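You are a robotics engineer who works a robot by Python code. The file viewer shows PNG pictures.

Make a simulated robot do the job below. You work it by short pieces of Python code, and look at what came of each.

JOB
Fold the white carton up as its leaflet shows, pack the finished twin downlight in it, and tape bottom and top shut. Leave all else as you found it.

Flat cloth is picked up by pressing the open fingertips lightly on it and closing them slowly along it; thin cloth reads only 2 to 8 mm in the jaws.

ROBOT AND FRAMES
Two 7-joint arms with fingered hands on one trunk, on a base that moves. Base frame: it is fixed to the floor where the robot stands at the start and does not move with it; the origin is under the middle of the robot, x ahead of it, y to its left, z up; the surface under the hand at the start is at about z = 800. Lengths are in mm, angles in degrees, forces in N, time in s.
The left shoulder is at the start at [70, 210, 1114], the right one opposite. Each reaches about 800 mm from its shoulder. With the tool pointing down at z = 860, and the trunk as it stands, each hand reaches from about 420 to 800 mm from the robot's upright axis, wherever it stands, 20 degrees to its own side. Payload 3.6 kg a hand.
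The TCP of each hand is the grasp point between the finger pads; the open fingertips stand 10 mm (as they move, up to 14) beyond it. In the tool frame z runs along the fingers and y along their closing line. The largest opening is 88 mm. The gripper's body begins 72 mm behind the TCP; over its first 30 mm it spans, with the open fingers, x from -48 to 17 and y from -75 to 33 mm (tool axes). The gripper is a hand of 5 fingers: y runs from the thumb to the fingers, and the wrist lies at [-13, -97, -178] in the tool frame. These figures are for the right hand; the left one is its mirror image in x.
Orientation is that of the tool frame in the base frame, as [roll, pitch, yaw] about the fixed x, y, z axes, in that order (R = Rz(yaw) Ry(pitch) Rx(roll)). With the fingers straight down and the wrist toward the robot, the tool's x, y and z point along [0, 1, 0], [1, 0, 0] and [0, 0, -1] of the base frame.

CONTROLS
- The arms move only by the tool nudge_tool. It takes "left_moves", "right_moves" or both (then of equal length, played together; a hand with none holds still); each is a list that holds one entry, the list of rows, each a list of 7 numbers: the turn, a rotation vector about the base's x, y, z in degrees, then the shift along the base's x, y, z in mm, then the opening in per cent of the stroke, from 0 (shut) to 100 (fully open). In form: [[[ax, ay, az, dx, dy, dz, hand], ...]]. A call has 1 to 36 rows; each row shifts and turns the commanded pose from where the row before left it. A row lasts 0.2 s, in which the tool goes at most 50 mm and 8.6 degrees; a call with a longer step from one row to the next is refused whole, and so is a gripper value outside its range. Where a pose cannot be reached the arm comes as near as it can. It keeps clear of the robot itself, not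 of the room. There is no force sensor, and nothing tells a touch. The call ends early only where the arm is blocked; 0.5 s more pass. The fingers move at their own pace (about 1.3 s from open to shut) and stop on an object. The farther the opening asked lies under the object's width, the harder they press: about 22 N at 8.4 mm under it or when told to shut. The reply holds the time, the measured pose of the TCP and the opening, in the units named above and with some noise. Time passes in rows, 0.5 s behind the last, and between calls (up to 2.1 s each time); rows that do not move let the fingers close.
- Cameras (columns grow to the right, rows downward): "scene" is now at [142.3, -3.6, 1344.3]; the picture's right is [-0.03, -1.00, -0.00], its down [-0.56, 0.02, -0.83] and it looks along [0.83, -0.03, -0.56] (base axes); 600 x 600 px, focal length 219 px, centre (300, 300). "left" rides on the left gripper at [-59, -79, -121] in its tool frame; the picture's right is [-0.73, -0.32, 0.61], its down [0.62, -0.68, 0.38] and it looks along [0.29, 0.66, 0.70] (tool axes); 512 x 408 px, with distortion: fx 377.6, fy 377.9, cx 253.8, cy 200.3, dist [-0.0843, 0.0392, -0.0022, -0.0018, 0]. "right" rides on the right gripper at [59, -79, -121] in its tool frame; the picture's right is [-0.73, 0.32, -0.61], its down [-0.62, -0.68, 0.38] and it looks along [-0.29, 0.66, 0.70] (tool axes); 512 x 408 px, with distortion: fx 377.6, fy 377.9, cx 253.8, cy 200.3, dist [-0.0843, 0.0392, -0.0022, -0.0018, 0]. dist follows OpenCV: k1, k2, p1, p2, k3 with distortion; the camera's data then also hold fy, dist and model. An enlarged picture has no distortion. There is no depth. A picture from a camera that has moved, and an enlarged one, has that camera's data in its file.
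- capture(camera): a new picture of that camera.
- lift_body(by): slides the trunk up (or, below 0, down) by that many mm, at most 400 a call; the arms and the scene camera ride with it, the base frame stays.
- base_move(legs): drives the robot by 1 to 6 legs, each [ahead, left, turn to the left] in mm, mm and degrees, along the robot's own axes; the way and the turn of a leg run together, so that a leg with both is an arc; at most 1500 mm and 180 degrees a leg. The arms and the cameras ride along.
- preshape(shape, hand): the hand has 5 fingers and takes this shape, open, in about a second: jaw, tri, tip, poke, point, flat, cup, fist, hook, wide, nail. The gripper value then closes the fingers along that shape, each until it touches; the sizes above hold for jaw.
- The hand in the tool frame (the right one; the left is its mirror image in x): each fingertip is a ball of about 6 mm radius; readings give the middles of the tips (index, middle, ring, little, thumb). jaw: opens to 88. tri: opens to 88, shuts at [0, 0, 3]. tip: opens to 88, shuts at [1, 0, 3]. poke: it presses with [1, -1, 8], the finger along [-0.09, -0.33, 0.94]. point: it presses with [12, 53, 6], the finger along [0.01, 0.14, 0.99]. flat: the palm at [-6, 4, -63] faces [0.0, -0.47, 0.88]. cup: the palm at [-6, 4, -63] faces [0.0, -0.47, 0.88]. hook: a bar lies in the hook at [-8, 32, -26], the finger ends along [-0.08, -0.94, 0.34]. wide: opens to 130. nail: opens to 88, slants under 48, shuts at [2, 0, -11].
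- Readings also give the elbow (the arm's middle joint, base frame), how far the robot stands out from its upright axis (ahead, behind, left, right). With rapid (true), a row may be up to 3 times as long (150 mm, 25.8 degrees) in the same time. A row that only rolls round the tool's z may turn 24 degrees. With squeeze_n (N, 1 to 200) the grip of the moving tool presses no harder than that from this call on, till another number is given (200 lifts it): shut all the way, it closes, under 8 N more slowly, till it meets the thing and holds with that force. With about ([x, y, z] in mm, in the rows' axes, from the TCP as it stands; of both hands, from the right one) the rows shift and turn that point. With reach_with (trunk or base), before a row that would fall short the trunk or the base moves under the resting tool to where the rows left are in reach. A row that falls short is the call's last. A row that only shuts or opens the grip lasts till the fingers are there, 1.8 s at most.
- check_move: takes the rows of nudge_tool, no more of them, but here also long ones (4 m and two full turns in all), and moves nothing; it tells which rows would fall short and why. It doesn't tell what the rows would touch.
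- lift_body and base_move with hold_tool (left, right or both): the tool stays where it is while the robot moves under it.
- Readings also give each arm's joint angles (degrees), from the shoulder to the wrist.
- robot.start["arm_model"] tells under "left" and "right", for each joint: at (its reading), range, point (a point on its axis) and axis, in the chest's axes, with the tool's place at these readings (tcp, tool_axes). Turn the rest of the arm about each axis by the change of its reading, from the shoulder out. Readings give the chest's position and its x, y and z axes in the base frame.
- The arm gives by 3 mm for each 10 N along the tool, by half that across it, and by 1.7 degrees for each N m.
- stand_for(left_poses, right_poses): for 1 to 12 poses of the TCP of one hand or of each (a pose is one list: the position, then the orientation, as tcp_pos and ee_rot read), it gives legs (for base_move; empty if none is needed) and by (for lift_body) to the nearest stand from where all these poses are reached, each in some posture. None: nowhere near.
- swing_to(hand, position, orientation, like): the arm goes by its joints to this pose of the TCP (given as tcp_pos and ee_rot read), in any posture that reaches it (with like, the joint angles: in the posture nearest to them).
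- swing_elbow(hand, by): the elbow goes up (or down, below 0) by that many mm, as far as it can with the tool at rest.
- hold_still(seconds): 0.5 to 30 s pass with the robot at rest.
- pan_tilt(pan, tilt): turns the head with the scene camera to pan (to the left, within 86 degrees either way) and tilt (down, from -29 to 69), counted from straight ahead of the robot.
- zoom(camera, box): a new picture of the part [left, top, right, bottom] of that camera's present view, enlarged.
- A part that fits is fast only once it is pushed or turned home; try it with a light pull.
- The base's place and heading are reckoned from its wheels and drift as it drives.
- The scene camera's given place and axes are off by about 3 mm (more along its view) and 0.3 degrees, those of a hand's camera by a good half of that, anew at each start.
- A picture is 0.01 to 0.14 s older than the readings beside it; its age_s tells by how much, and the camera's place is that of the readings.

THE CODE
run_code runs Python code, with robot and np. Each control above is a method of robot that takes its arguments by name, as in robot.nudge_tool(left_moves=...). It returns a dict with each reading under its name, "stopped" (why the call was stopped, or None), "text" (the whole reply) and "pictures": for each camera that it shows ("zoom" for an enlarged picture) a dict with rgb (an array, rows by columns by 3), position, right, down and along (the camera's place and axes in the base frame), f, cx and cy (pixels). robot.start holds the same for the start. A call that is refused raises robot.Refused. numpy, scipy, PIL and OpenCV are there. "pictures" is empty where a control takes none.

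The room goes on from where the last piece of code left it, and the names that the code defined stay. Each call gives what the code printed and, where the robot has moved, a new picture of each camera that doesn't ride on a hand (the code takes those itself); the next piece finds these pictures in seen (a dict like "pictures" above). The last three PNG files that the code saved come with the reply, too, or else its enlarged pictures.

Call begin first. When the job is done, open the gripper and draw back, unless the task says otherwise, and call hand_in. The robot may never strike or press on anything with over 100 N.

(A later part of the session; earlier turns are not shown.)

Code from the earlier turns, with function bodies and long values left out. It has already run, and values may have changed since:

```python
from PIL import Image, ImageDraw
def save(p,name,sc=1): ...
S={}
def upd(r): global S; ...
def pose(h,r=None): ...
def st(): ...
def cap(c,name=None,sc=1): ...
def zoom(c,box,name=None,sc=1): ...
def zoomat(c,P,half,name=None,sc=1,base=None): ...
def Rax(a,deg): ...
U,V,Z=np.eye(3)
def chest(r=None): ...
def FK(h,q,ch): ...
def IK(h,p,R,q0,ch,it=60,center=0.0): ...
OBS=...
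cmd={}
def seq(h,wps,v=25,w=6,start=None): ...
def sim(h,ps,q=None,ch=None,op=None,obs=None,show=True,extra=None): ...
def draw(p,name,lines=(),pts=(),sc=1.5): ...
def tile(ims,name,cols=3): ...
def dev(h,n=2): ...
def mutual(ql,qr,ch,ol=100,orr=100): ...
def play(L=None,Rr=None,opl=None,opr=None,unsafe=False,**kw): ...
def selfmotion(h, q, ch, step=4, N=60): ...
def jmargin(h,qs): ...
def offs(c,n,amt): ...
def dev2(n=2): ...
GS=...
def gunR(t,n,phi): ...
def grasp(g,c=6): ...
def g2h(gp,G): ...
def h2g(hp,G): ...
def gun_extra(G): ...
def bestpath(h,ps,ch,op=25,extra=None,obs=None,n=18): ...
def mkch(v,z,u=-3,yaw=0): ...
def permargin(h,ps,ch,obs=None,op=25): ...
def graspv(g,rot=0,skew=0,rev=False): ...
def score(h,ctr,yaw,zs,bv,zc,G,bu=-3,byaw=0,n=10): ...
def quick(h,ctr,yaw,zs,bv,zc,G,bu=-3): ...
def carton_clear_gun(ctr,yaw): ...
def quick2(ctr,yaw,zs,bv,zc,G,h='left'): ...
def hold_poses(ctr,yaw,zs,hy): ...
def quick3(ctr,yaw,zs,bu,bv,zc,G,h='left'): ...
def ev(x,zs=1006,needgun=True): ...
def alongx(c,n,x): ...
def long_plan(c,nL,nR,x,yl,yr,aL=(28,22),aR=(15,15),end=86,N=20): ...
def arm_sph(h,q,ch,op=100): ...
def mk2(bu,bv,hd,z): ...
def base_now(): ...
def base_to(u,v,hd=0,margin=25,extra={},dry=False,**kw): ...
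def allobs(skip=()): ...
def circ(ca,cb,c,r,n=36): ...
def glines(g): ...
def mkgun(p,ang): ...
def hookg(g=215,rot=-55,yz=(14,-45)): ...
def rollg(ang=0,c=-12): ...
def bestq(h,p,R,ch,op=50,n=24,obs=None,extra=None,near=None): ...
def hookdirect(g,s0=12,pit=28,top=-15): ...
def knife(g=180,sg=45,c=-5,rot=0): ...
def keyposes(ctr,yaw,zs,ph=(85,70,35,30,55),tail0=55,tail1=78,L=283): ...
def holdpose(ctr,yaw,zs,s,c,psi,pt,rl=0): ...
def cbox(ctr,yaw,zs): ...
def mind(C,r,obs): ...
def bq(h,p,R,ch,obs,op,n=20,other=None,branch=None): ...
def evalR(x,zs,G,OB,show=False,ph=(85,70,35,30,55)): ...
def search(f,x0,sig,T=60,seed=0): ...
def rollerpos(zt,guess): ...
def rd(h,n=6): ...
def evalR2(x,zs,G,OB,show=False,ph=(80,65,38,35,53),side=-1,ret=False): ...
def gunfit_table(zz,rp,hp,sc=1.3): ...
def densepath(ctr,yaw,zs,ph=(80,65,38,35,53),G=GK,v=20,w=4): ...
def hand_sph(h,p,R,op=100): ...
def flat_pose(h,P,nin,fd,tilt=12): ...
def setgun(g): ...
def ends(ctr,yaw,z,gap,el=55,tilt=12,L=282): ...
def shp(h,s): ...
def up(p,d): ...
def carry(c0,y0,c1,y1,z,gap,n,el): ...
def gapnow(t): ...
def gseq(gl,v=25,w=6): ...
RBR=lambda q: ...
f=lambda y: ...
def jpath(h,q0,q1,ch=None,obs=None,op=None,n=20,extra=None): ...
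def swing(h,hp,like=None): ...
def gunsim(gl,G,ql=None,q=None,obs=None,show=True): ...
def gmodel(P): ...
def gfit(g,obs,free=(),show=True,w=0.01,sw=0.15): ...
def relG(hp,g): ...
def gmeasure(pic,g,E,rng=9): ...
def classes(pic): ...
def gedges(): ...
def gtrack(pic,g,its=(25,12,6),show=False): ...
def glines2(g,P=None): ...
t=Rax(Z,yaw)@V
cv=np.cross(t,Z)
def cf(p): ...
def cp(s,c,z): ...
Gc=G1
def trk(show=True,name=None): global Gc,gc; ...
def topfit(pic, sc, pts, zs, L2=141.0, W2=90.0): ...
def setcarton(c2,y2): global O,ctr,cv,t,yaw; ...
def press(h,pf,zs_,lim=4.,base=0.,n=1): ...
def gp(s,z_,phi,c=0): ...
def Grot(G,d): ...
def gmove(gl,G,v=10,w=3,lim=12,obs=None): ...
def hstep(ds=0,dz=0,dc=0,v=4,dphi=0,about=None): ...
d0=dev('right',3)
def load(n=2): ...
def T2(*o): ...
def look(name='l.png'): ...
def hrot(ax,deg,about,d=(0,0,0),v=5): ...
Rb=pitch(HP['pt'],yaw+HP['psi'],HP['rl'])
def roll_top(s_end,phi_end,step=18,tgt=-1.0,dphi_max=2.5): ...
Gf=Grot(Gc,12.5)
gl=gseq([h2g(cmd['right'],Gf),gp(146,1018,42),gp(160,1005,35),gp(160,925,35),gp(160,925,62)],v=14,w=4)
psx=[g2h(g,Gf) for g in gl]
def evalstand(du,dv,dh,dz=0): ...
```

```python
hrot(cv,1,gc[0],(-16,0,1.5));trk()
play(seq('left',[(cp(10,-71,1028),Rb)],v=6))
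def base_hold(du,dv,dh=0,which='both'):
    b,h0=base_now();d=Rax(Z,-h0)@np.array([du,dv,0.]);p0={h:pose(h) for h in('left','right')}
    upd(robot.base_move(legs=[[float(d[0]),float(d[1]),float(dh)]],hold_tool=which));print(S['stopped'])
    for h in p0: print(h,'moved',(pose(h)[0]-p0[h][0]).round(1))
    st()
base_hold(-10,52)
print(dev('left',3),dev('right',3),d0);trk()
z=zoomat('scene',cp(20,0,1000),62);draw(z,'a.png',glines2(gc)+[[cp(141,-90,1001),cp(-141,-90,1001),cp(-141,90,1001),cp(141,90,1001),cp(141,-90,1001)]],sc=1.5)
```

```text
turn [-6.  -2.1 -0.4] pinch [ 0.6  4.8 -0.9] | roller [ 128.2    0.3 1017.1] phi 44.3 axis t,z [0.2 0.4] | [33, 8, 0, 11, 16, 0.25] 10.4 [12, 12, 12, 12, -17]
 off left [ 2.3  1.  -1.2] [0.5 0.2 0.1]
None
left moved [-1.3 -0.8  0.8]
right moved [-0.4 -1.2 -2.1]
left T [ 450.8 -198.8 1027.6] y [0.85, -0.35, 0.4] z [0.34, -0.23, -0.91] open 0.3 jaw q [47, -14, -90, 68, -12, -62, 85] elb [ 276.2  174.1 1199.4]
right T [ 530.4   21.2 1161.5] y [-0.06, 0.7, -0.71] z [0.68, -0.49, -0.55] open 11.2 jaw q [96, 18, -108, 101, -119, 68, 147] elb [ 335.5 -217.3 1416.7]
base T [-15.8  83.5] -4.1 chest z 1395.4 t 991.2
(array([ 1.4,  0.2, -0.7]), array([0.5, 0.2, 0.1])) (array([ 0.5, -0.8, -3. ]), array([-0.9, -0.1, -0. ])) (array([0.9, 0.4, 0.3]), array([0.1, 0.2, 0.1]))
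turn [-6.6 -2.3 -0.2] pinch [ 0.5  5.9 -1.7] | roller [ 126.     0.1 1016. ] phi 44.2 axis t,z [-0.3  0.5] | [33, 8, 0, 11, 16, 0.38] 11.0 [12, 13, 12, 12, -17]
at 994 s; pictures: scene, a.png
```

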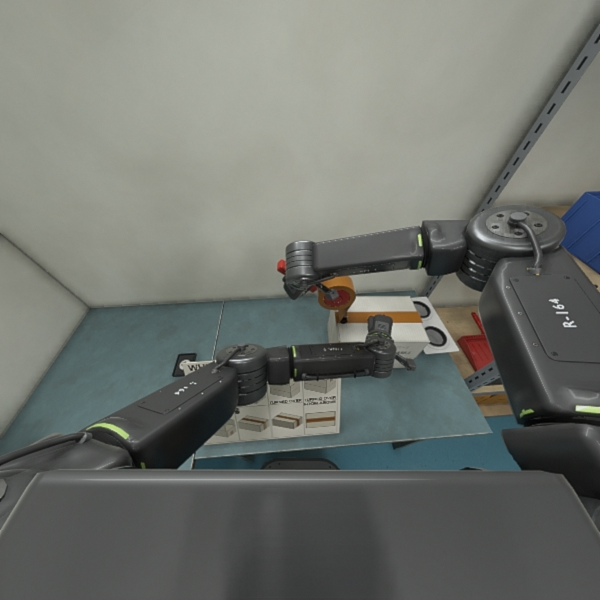

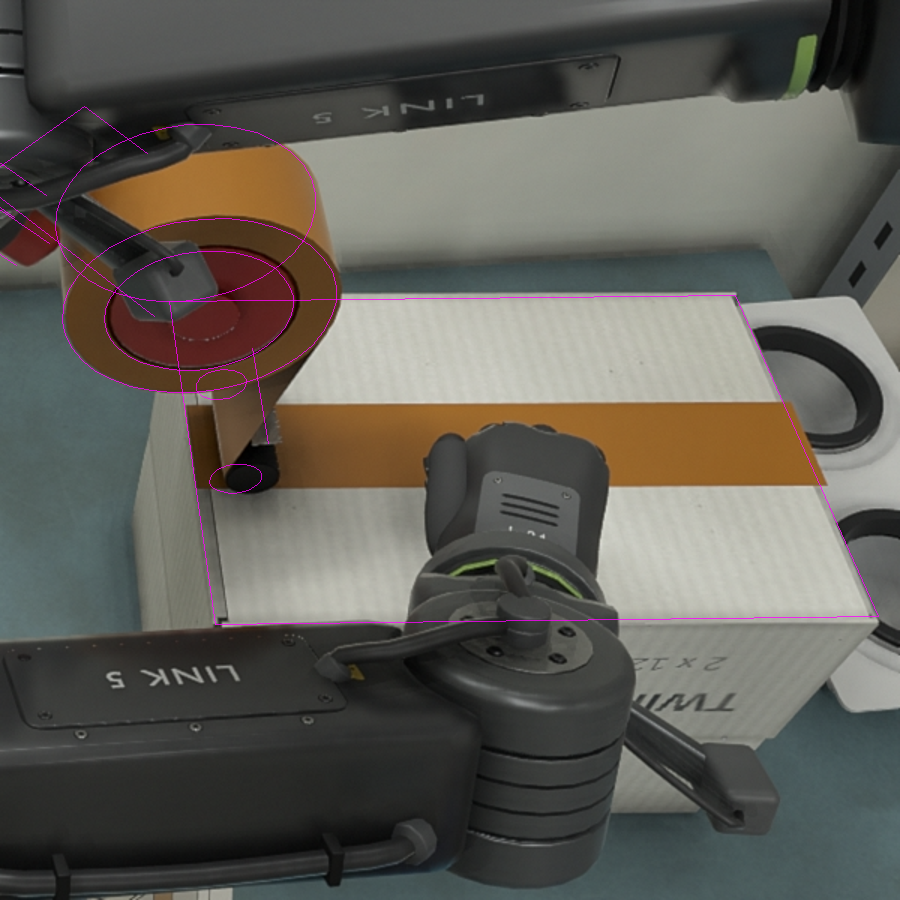

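```python
press('left',lambda z_:(cp(10,-71,z_),Rb),[1016,1013,1011,1009],lim=2.0)
upd(robot.swing_elbow(hand='right',by=40));st()
print(hrot(cv,-1,gc[0],(16,0,0)));trk()
for k in range(5):
    print(hrot(cv,-3,gc[0],(2.5,0,0.3)));tr=trk()
print(load())
z=zoomat('scene',cp(130,0,990),30);draw(z,'a.png',glines2(gc),sc=1.3);st()
```

```text
1016 [ 1.5  0.1 -1. ] [1012.7, 1012.6, 1014.9, 1023.5, 1019.9] 
1013 [ 0.7 -0.   0.5] [1011.2, 1011.1, 1013.4, 1022.0, 1018.4] 
1011 [ 1.9 -0.2  1.3] [1010.0, 1009.9, 1012.2, 1020.8, 1017.2] 
1009 [ 1.9 -0.3  3.2] [1009.9, 1009.8, 1012.1, 1020.7, 1017.1] 
left T [ 451.8 -199.2 1012. ] y [0.85, -0.35, 0.41] z [0.34, -0.23, -0.91] open 0.3 jaw q [46, -14, -90, 65, -14, -60, 86] elb [ 270.3  172.9 1193.5]
right T [ 528.6   22.4 1163.5] y [-0.06, 0.7, -0.71] z [0.68, -0.49, -0.54] open 10.2 jaw q [103, 15, -116, 101, -115, 61, 151] elb [ 334.7 -206.2 1449.1]
base T [-15.8  83.5] -4.1 chest z 1393.0 t 997.9
((76, 'cam', 'fa2', 3), (19, 6))
turn [-6.3 -2.3 -0.7] pinch [ 1.1  4.8 -1.6] | roller [ 141.6   -0.9 1018.2] phi 42.9 axis t,z [-0.1  0.5] | [32, 8, 0, 11, 16, 0.3] 10.2 [12, 13, 12, 12, -17]
((71, 'cam', 'fa2', 2), (17, 6))
turn [-6.4 -2.2 -0.4] pinch [0.  6.  0.2] | roller [ 146.4    0.9 1017.1] phi 40.6 axis t,z [-0.1  0.5] | [33, 8, 0, 11, 16, 0.25] 10.2 [12, 13, 12, 12, -17]
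((68, 'cam', 'fa2', 2), (15, 6))
turn [-16.4  -6.7  16.4] pinch [-3.   3.4 -5.5] | roller [192.5 -11.3 982.8] phi 55.2 axis t,z [-10.8   3. ] | [34, 8, 0, 11, 14, 0.31] 11.2 [15, 11, 10, 10, -14]
((66, 'cam', 'fa1', 2), (13, 6))
turn [-8.  -1.4 14. ] pinch [0.1 3.4 0.9] | roller [192.3   2.2 988.1] phi 49.9 axis t,z [-1.2  1.5] | [34, 8, 0, 11, 16, 0.22] 11.3 [14, 12, 9, 10, -15]
((61, 'cam', 'fa1', 2), (10, 6))
turn [-7.7 -1.9 13.9] pinch [0.1 3.7 0.9] | roller [191.5   1.2 991.8] phi 45.7 axis t,z [-1.1  0.9] | [34, 8, 0, 11, 16, 0.22] 11.2 [14, 13, 9, 10, -15]
((58, 'cam', 'fa1', 2), (6, 6))
turn [-7.  -2.2 13.3] pinch [ 0.3  2.7 -1.2] | roller [192.6  -1.3 992.4] phi 42.0 axis t,z [-0.9  0.2] | [34, 8, 0, 11, 16, 0.22] 10.4 [14, 12, 9, 10, -15]
('dp', [-1.4, 0.6, -1.2], 'M -0.35')
left T [ 452.  -199.3 1012. ] y [0.85, -0.35, 0.41] z [0.34, -0.23, -0.91] open 0.3 jaw q [46, -14, -90, 65, -14, -60, 87] elb [ 270.3  169.6 1195.2]
right T [ 535.6   91.1 1136. ] y [-0.08, 0.48, -0.87] z [0.67, -0.62, -0.4] open 10.4 jaw q [92, -5, -111, 80, -116, 79, 142] elb [ 346.3 -101.2 1399.1]
base T [-15.8  83.5] -4.1 chest z 1394.1 t 1005.7
at 1006 s; pictures: scene, a.png
```

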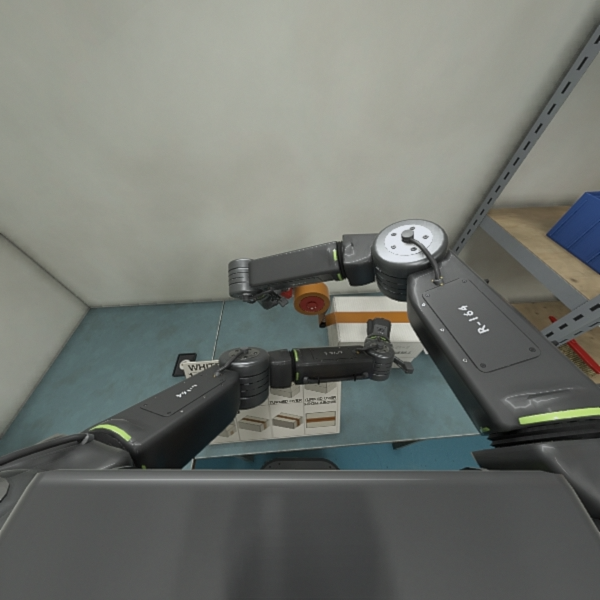

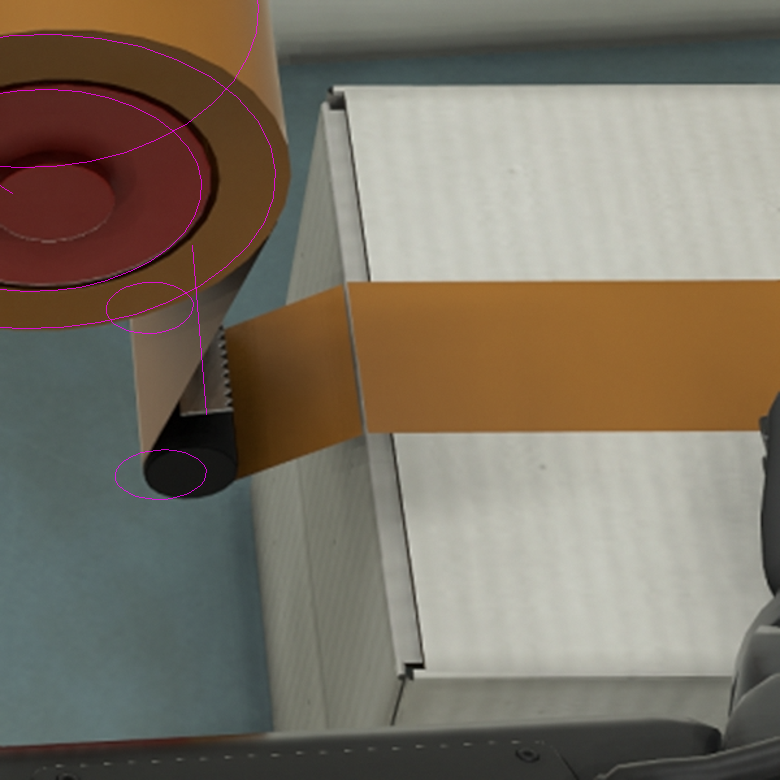

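```python
upd(robot.swing_elbow(hand='right',by=45));st();trk()
gmove([gp(175,993,38)],Gc,v=6,w=2);trk()
gmove([gp(162,991,37)],Gc,v=4,w=2);trk()
z=zoomat('scene',cp(140,0,990),22,'b.png',1.2)
for k in range(2):
    hstep(-3,0,0);trk()
z=zoomat('scene',cp(140,0,990),22);draw(z,'a.png',glines2(gc),sc=1.2);st()
```

```text
left T [ 451.8 -199.2 1011.9] y [0.85, -0.35, 0.41] z [0.34, -0.23, -0.91] open 0.3 jaw q [46, -15, -91, 64, -14, -60, 87] elb [ 271.8  169.3 1197.6]
right T [ 535.5   91.1 1136. ] y [-0.08, 0.48, -0.87] z [0.67, -0.62, -0.4] open 10.3 jaw q [101, -10, -123, 79, -105, 68, 146] elb [ 342.1  -76.2 1440.7]
base T [-15.8  83.5] -4.1 chest z 1398.7 t 1006.7
turn [-6.6 -2.5 13.3] pinch [ 0.2  2.5 -0.9] | roller [192.5  -1.4 992.1] phi 42.0 axis t,z [-0.8 -0.1] | [34, 8, 0, 11, 16, 0.22] 10.3 [14, 12, 9, 10, -16]
 q [98, -9, -122, 79, -109, 73, 144] to left (51, 'cam', 'fa1', 2) {}
turn [-6.1 -2.1 13.3] pinch [-1.1  4.3  1.2] | roller [172.1   3.6 992.7] phi 37.7 axis t,z [0.6 0. ] | [34, 8, 0, 11, 16, 0.26] 10.3 [14, 12, 9, 10, -16]
 q [94, -6, -118, 80, -115, 78, 143] to left (47, 'cam', 'fa1', 2) {}
turn [-6.  -2.1 13.4] pinch [-2.1  2.6  1.5] | roller [161.    0.1 988.7] phi 36.7 axis t,z [0.1 0.4] | [34, 8, 0, 11, 16, 0.28] 10.3 [14, 12, 9, 10, -16]
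turn [-6.  -2.1 14.6] pinch [-0.2  3.4 -0. ] | roller [161.2  -0.8 986.7] phi 37.9 axis t,z [0.1 0.2] | [34, 8, 0, 11, 15, 0.23] 10.1 [14, 12, 8, 10, -16]
turn [-2.2 -0.2 15.5] pinch [-1.5  4.2  0.3] | roller [160.4   0.3 984.7] phi 39.2 axis t,z [ 3.6 -2.3] | [34, 7, 0, 11, 16, 0.23] 10.1 [14, 12, 9, 10, -16]
left T [ 451.9 -199.2 1012. ] y [0.85, -0.35, 0.41] z [0.34, -0.23, -0.91] open 0.3 jaw q [46, -14, -90, 65, -14, -60, 87] elb [ 272.5  172.3 1196.3]
right T [ 530.8   68.4 1122.1] y [-0.08, 0.4, -0.91] z [0.68, -0.65, -0.34] open 10.1 jaw q [93, -4, -116, 81, -116, 79, 143] elb [ 345.5  -99.8 1398.9]
base T [-15.8  83.5] -4.1 chest z 1395.5 t 1011.4
at 1011 s; pictures: scene, b.png, a.png
```

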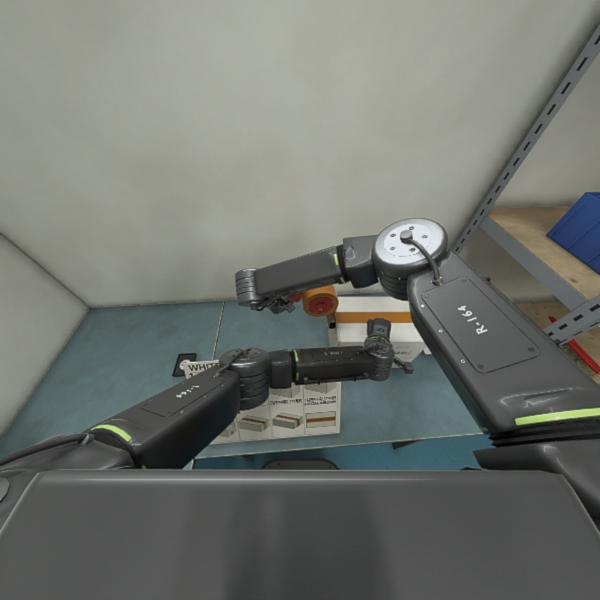

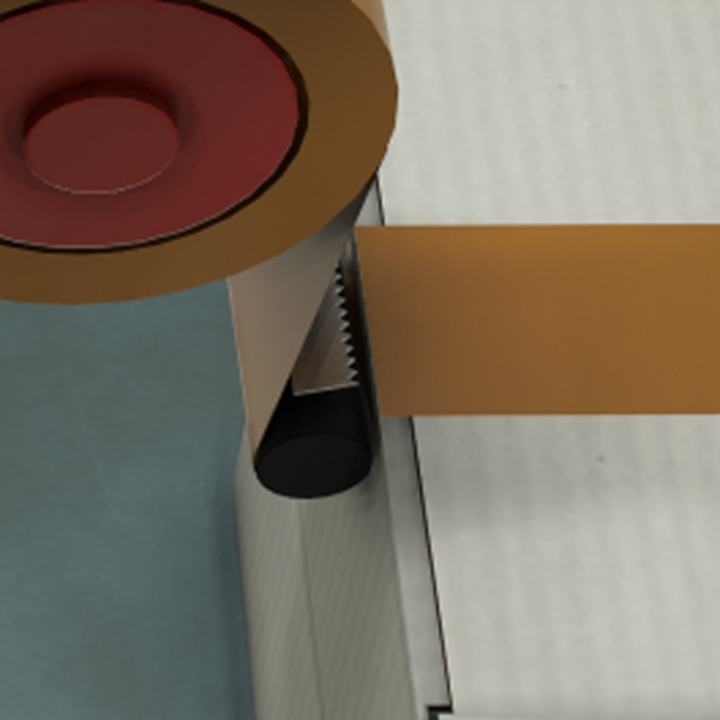

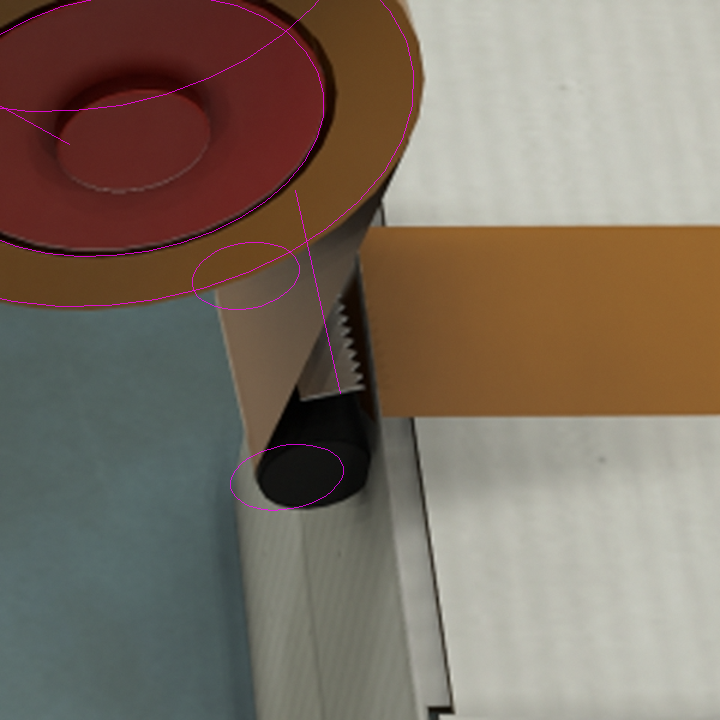

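```python
for k in range(3):
    m,jm=hrot(Z,-1.0 if k<2 else 0.001,gc[0],(0,0,-10));print(m,jm,np.round(S['right_joint angles']).astype(int).tolist());trk()
print(load())
z=zoomat('scene',cp(140,0,970),24,'a.png',1.3)
```

```text
off right [-0.8 -0.6 -2.7] [-0.6 -0.5 -0. ]
(45, 'cam', 'fa1', 2) (2, 6) [91, -5, -115, 80, -118, 80, 142]
turn [-5.5 -0.5 15.6] pinch [1.7 5.1 2.2] | roller [162.1   5.  976.2] phi 38.9 axis t,z [0.6 0.6] | [34, 8, 0, 11, 15, 0.28] 10.8 [16, 13, 9, 10, -16]
(42, 'cam', 'fa1', 2) (1, 6) [88, -5, -115, 77, -119, 80, 142]
turn [ 0.9  1.  15.8] pinch [-1.4  2.9 -2.2] | roller [162.7  -0.5 964.5] phi 39.5 axis t,z [ 4.5 -4.2] | [34, 7, 0, 11, 16, 0.24] 10.7 [14, 12, 10, 10, -17]
(37, 'cam', 'fa1', 1) (2, 6) [86, -5, -114, 76, -121, 80, 142]
turn [ 2.6  0.5 15.8] pinch [-2.2  3.3 -0.8] | roller [162.5  -2.6 953. ] phi 39.7 axis t,z [ 4.9 -5.9] | [34, 7, 0, 11, 16, 0.21] 11.0 [13, 12, 10, 10, -17]
('dp', [-1.3, -0.1, -1.0], 'M -0.11')
at 1016 s; pictures: scene, a.png
```

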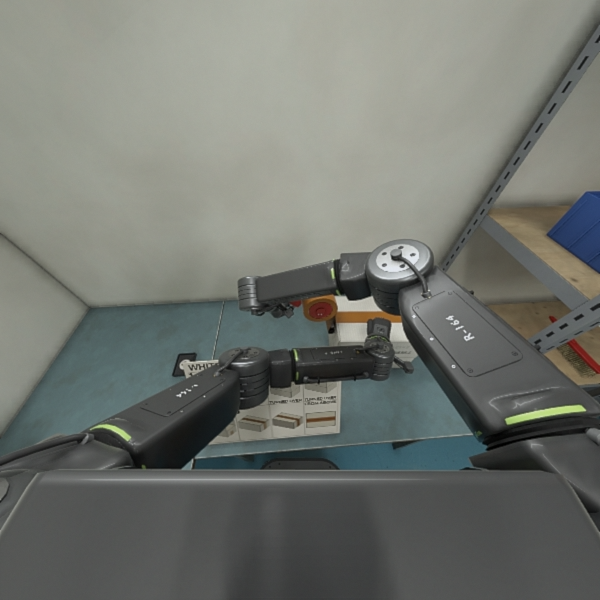

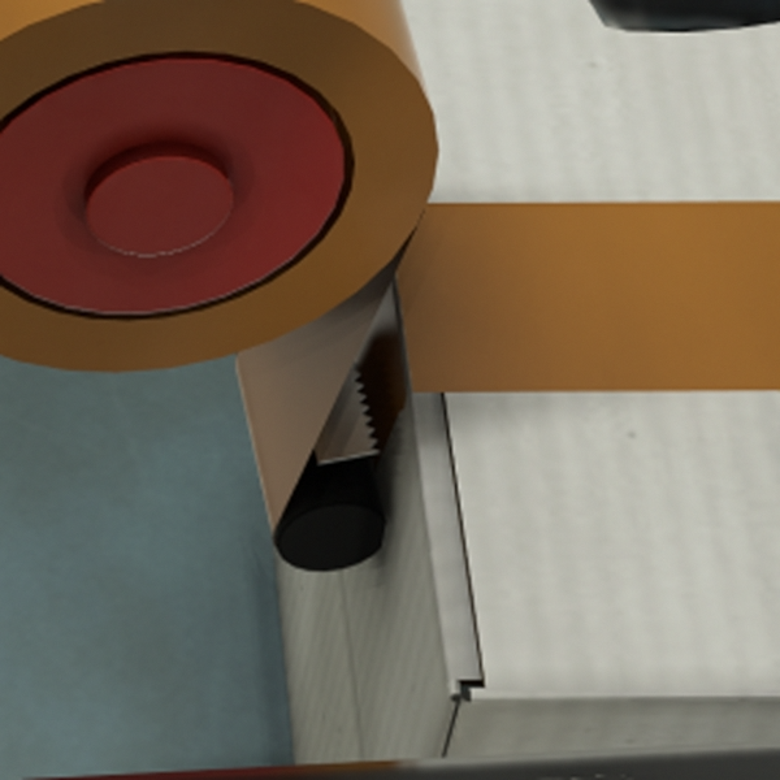

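```python
rv=Z*-3+t*-3.5
for k in range(2):
    m,jm=hrot(rv,np.linalg.norm(rv)/2,gc[0],(-1,1,-11));print(m,jm,np.round(S['right_joint angles']).astype(int).tolist());trk()
print(load())
z=zoomat('scene',cp(142,0,965),20,'a.png',1.4)
```

```text
off right [ 0.3 -1.9 -1.7] [-0.5 -0.1  0.4]
(30, 'cam', 'fa1', 2) (1, 6) [85, -6, -115, 75, -123, 81, 144]
turn [-2.5  1.4 16.5] pinch [ 0.4  4.  -1.6] | roller [161.5   6.  943. ] phi 39.9 axis t,z [1.6 0.5] | [34, 7, 0, 11, 15, 0.24] 11.1 [14, 12, 9, 10, -15]
 off right [ 0.8 -2.3 -1.7] [-0.4 -0.3  0. ]
(26, 'cam', 'fa1', 2) (1, 6) [83, -7, -116, 73, -125, 80, 147]
turn [-2.7  1.2 16.7] pinch [ 1.2  3.  -1.1] | roller [161.8   7.4 930.9] phi 40.1 axis t,z [-0.5  2.5] | [34, 7, 0, 11, 15, 0.24] 11.1 [14, 12, 9, 10, -15]
('dp', [-2.6, 0.0, -2.2], 'M -0.36')
at 1019 s; pictures: scene, a.png
```

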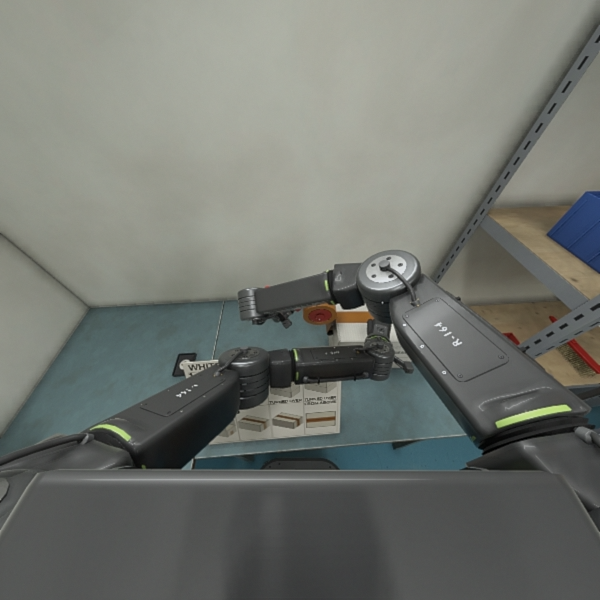

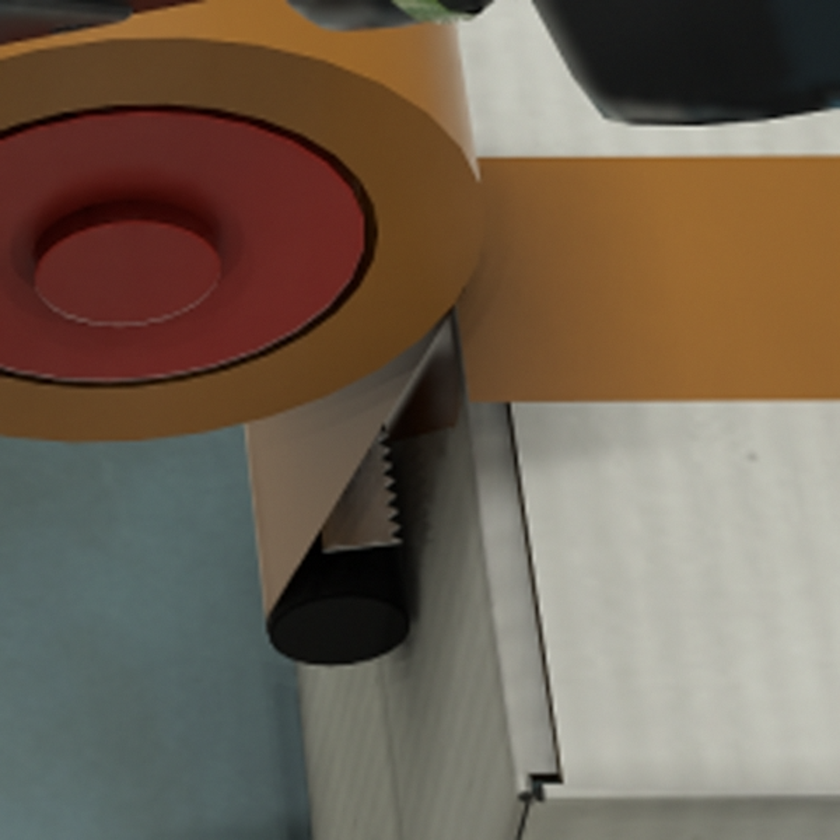

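```python
def bright(pic,g=0.55):
    q=dict(pic);q['rgb']=(255*(pic['rgb']/255.)**g).astype(np.uint8);return q
zz=zoomat('scene',cp(145,-10,975),11)
Image.fromarray(bright(zz)['rgb']).resize((900,900),Image.BICUBIC).save('a.png')
draw(bright(zz),'b.png',[[cp(141.5,-24,1005),cp(141.5,-24,950),cp(141.5,24,950),cp(141.5,24,1005),cp(141.5,-24,1005)],[cp(141.5,-24,990),cp(141.5,24,990)]],sc=1.5)
pR=cap('right');Image.fromarray(bright(pR,0.7)['rgb']).resize((1024,816),Image.BICUBIC).save('r.png')
```

```text
at 1019 s; pictures: a.png, b.png, r.png
```

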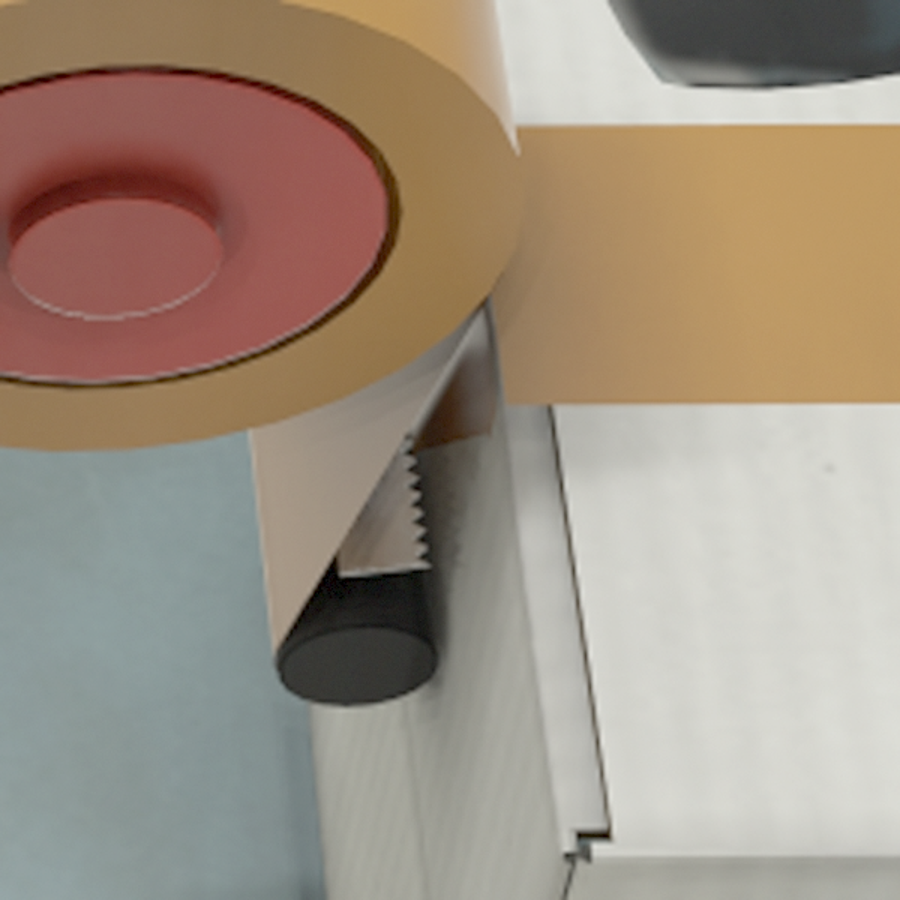

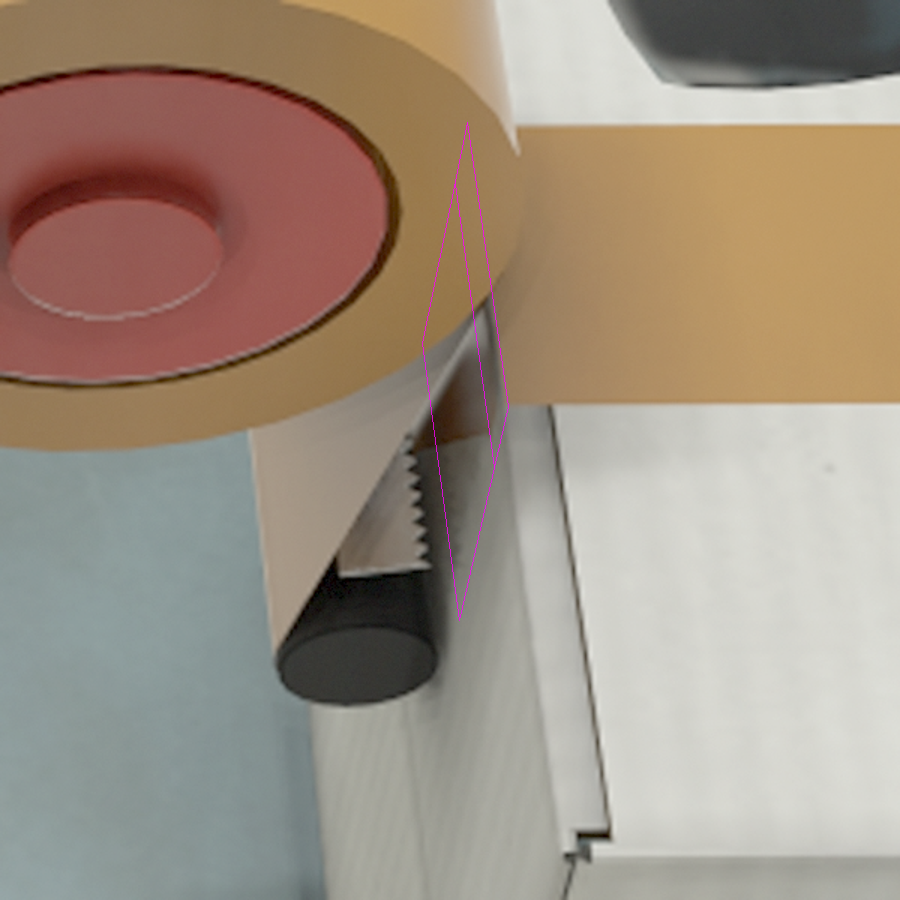

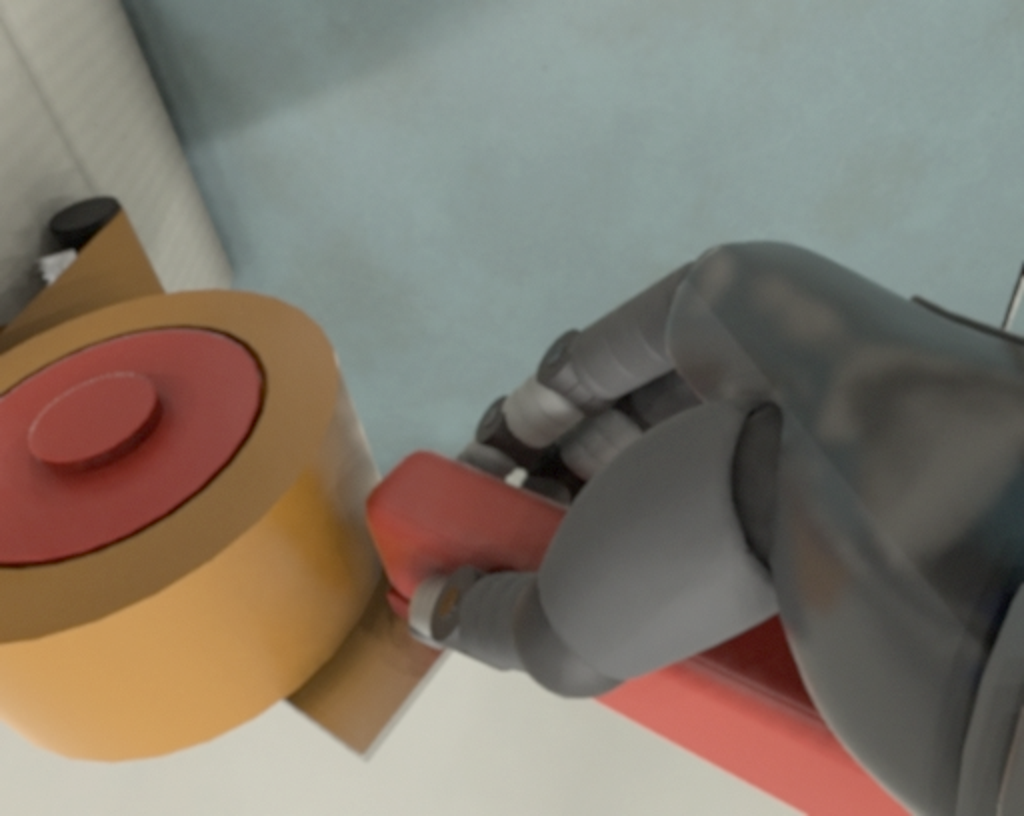

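```python
m,jm=hrot(cv,-3,gc[0],(0,-4,45),v=8);print(m,jm,np.round(S['right_joint angles']).astype(int).tolist());trk()
d0=dev('right',3);ims=[]
for k in range(5):
    hstep(-3,0,0);tr=trk();print(load(2))
    ims.append(Image.fromarray(bright(zoomat('scene',cp(145,-10,975),12))['rgb']).resize((450,450)))
    R=gc[1];phi=np.degrees(np.arctan2(R[2,0],R[:,0]@t))
    if phi>43.5 or tr[2]>24: break
tile(ims,'a.png',3)
```

```text
(26, 'cam', 'fa1', 0) (1, 6) [91, -10, -120, 74, -116, 82, 147]
turn [-2.9  1.2 16.5] pinch [-1.7  3.7 -0.8] | roller [159.4   1.4 976.1] phi 36.9 axis t,z [-0.9  2.4] | [34, 7, 0, 11, 15, 0.23] 11.1 [15, 12, 9, 10, -15]
turn [-3.2  0.8 17.6] pinch [-0.4  3.1  0.2] | roller [161.    1.1 972.9] phi 38.0 axis t,z [-1.2  2.5] | [34, 7, 0, 11, 15, 0.24] 11.4 [15, 12, 9, 10, -15]
('dp', [-1.3, 0.6, -0.5], 'M -0.05')
 off right [ 0.4 -0.4 -3.1] [-0.4 -0.2  0.2]
turn [-4.   0.5 18.9] pinch [-0.9  4.9 -1. ] | roller [160.2   2.6 970.9] phi 39.3 axis t,z [-1.5  3.3] | [34, 7, 0, 11, 13, 0.24] 11.4 [15, 12, 9, 10, -16]
('dp', [-0.9, 1.8, -1.6], 'M 0.12')
turn [-4.3  0.7 19.9] pinch [ 0.7  3.5 -0.8] | roller [161.    3.3 970.2] phi 40.4 axis t,z [-1.4  3.6] | [34, 7, 0, 11, 12, 0.24] 11.1 [15, 12, 9, 10, -16]
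('dp', [-2.2, 1.4, 0.8], 'M 0.14')
turn [-5.6  1.  21. ] pinch [ 1.8  3.7 -0.4] | roller [162.3   5.1 968.1] phi 41.4 axis t,z [-2.   4.8] | [34, 7, 0, 11, 11, 0.3] 11.7 [14, 14, 8, 10, -16]
('dp', [-1.2, 0.6, -0.0], 'M 0.07')
turn [-7.9  0.7 22.1] pinch [ 1.2  4.4 -1.6] | roller [160.6   6.7 966.4] phi 42.5 axis t,z [-3.5  6.5] | [34, 7, 0, 11, 10, 0.33] 11.9 [15, 14, 8, 10, -16]
('dp', [-1.9, 1.7, -0.0], 'M 0.03')
at 1030 s; pictures: scene, a.png
```

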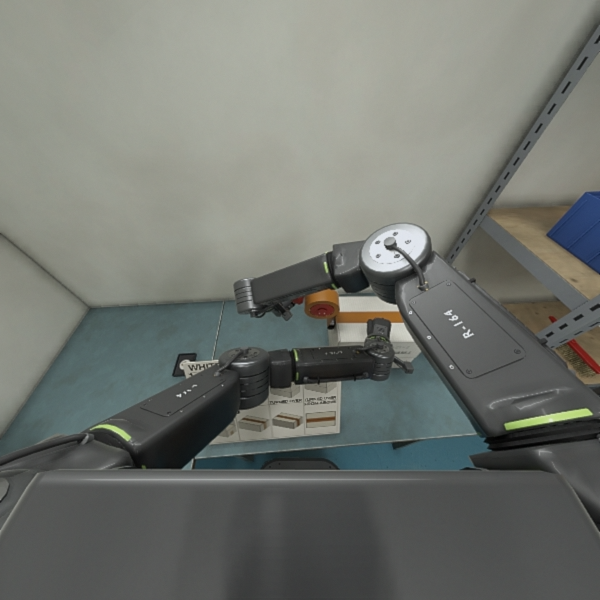

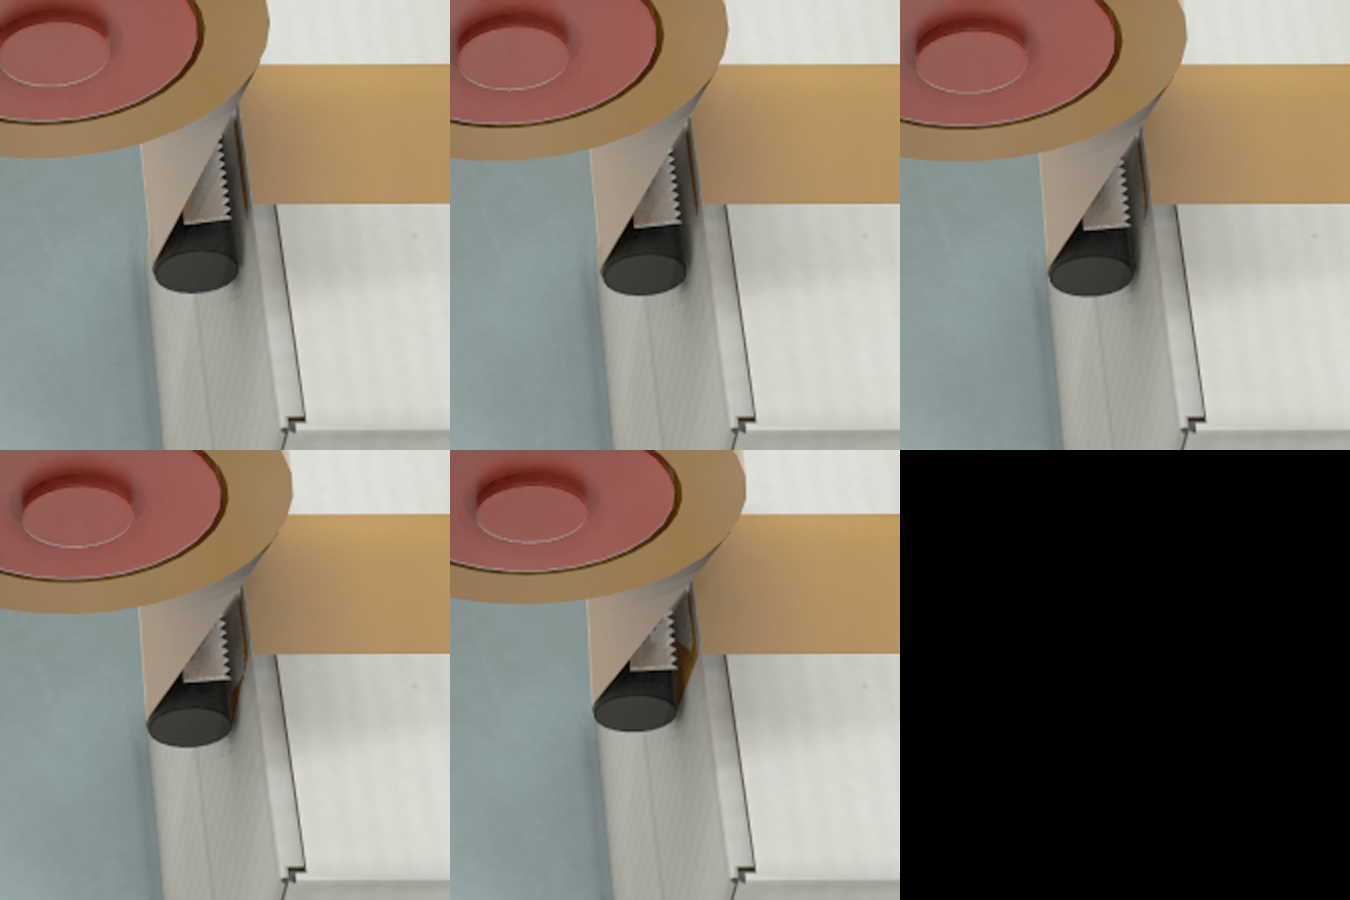

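```python
import time, os, glob
import inspect
st()
sc=cap('scene')
zoomat('scene',cp(60,0,960),90,'a.png',1.5,base=sc)
pl=cap('left');pr=cap('right')
save(pl,'b.png',1.6);save(pr,'c.png',1.6)
```

```text
left T [ 452.1 -199.2 1012. ] y [0.85, -0.35, 0.41] z [0.34, -0.23, -0.91] open 0.3 jaw q [46, -14, -90, 65, -14, -60, 87] elb [ 271.   171.7 1198.3]
right T [ 530.8   57.8 1108.7] y [0.01, 0.35, -0.94] z [0.64, -0.72, -0.26] open 11.9 jaw q [92, -8, -120, 78, -117, 81, 148] elb [ 346.6  -84.5 1390.4]
base T [-15.8  83.5] -4.1 chest z 1395.0 t 1029.7
at 1030 s; pictures: a.png, b.png, c.png
```

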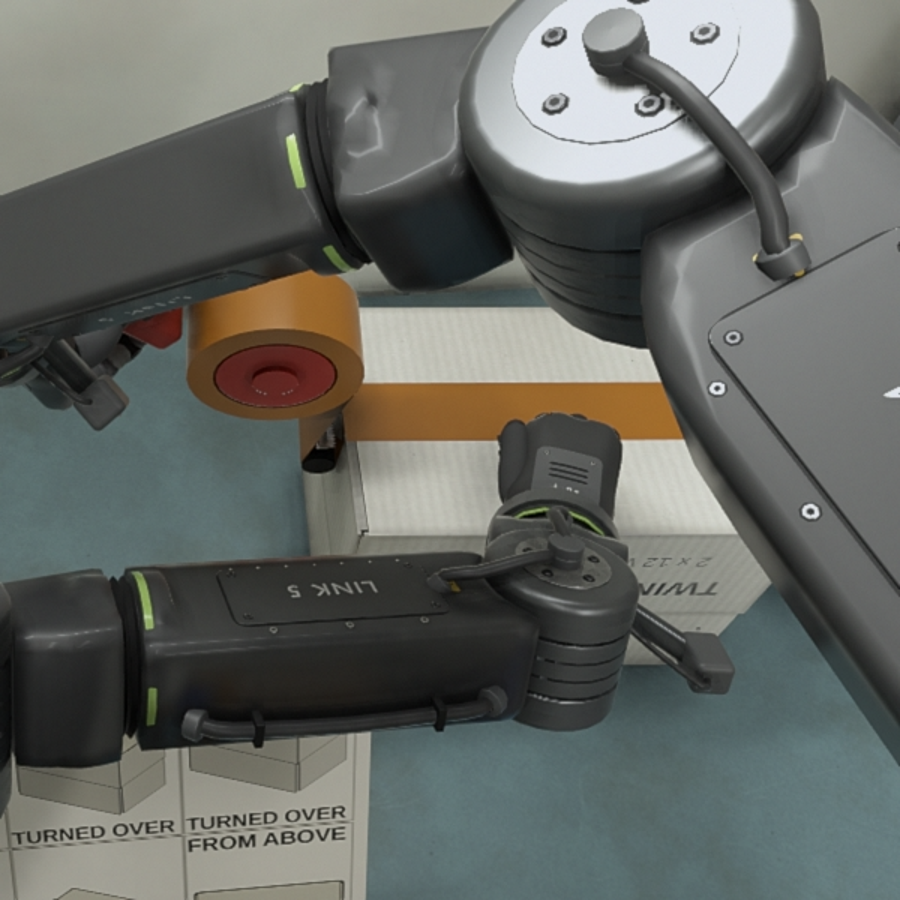

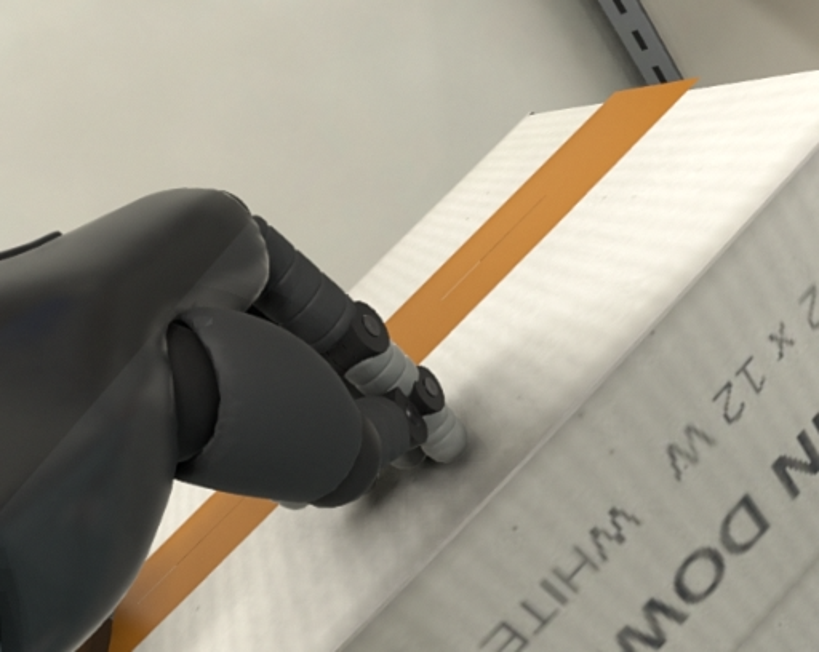

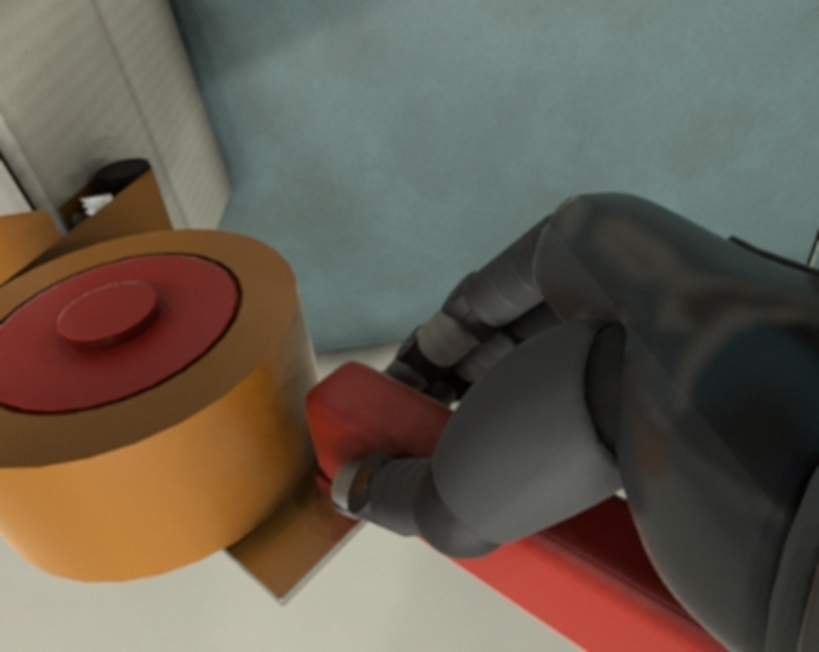

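```python
print(sorted(glob.glob('*.png'),key=os.path.getmtime))
save(sc,'a.png',1.6)
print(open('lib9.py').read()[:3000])
print(GS.round(0))
```

```text
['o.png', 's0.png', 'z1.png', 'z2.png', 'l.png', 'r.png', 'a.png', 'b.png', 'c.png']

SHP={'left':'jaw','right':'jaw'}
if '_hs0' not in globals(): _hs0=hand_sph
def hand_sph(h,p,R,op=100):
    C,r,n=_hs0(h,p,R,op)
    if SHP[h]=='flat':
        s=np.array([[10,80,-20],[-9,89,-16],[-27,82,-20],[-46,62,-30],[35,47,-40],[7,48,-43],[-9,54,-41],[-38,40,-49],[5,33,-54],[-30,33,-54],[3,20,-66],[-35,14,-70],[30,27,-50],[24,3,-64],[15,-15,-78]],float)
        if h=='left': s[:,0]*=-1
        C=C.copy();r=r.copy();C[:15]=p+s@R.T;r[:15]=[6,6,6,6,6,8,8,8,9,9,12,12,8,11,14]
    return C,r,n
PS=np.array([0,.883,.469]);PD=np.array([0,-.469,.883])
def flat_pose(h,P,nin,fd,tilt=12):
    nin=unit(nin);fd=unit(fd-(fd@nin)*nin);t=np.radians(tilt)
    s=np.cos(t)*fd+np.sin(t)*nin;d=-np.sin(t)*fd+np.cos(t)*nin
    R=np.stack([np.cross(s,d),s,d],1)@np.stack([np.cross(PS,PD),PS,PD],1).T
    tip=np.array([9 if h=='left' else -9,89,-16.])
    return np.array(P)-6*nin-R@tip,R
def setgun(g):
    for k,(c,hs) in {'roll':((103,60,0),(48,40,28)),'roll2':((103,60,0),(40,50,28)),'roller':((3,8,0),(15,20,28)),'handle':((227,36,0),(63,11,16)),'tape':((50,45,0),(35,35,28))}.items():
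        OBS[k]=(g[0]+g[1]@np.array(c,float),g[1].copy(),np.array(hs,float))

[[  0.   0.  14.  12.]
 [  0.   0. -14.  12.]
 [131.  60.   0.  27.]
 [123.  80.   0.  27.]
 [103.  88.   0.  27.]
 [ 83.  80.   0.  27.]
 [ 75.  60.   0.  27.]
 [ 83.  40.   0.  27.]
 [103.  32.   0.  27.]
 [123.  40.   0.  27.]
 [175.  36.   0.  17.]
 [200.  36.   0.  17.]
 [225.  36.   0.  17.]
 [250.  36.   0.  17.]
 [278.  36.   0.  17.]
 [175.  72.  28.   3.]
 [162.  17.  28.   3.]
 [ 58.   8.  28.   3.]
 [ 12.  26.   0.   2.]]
at 1030 s; pictures: a.png
```

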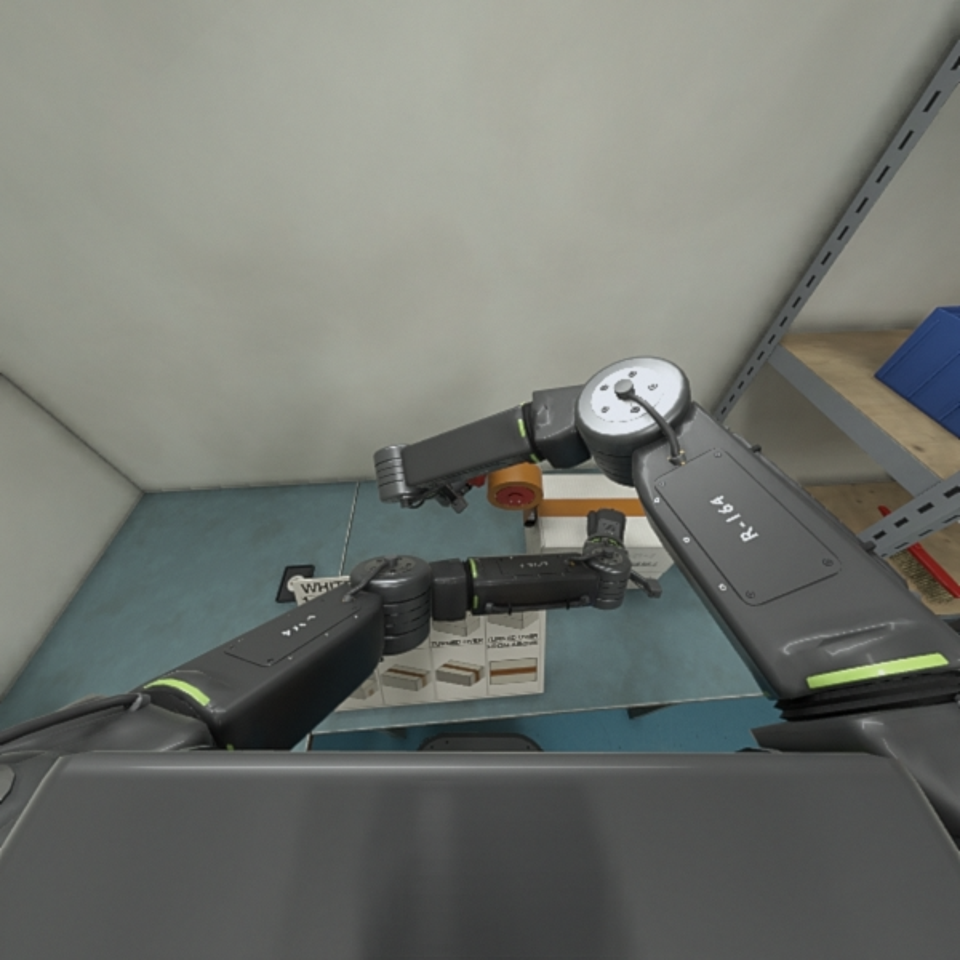

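```python
zoom('scene',[225,365,345,450],'a.png',1.8)
zoomat('scene',cp(150,0,980),35,'b.png',1.5,base=sc)
zoomat('right',cp(150,0,980),80,'c.png',1.6)
```

```text
at 1030 s; pictures: a.png, b.png, c.png
```

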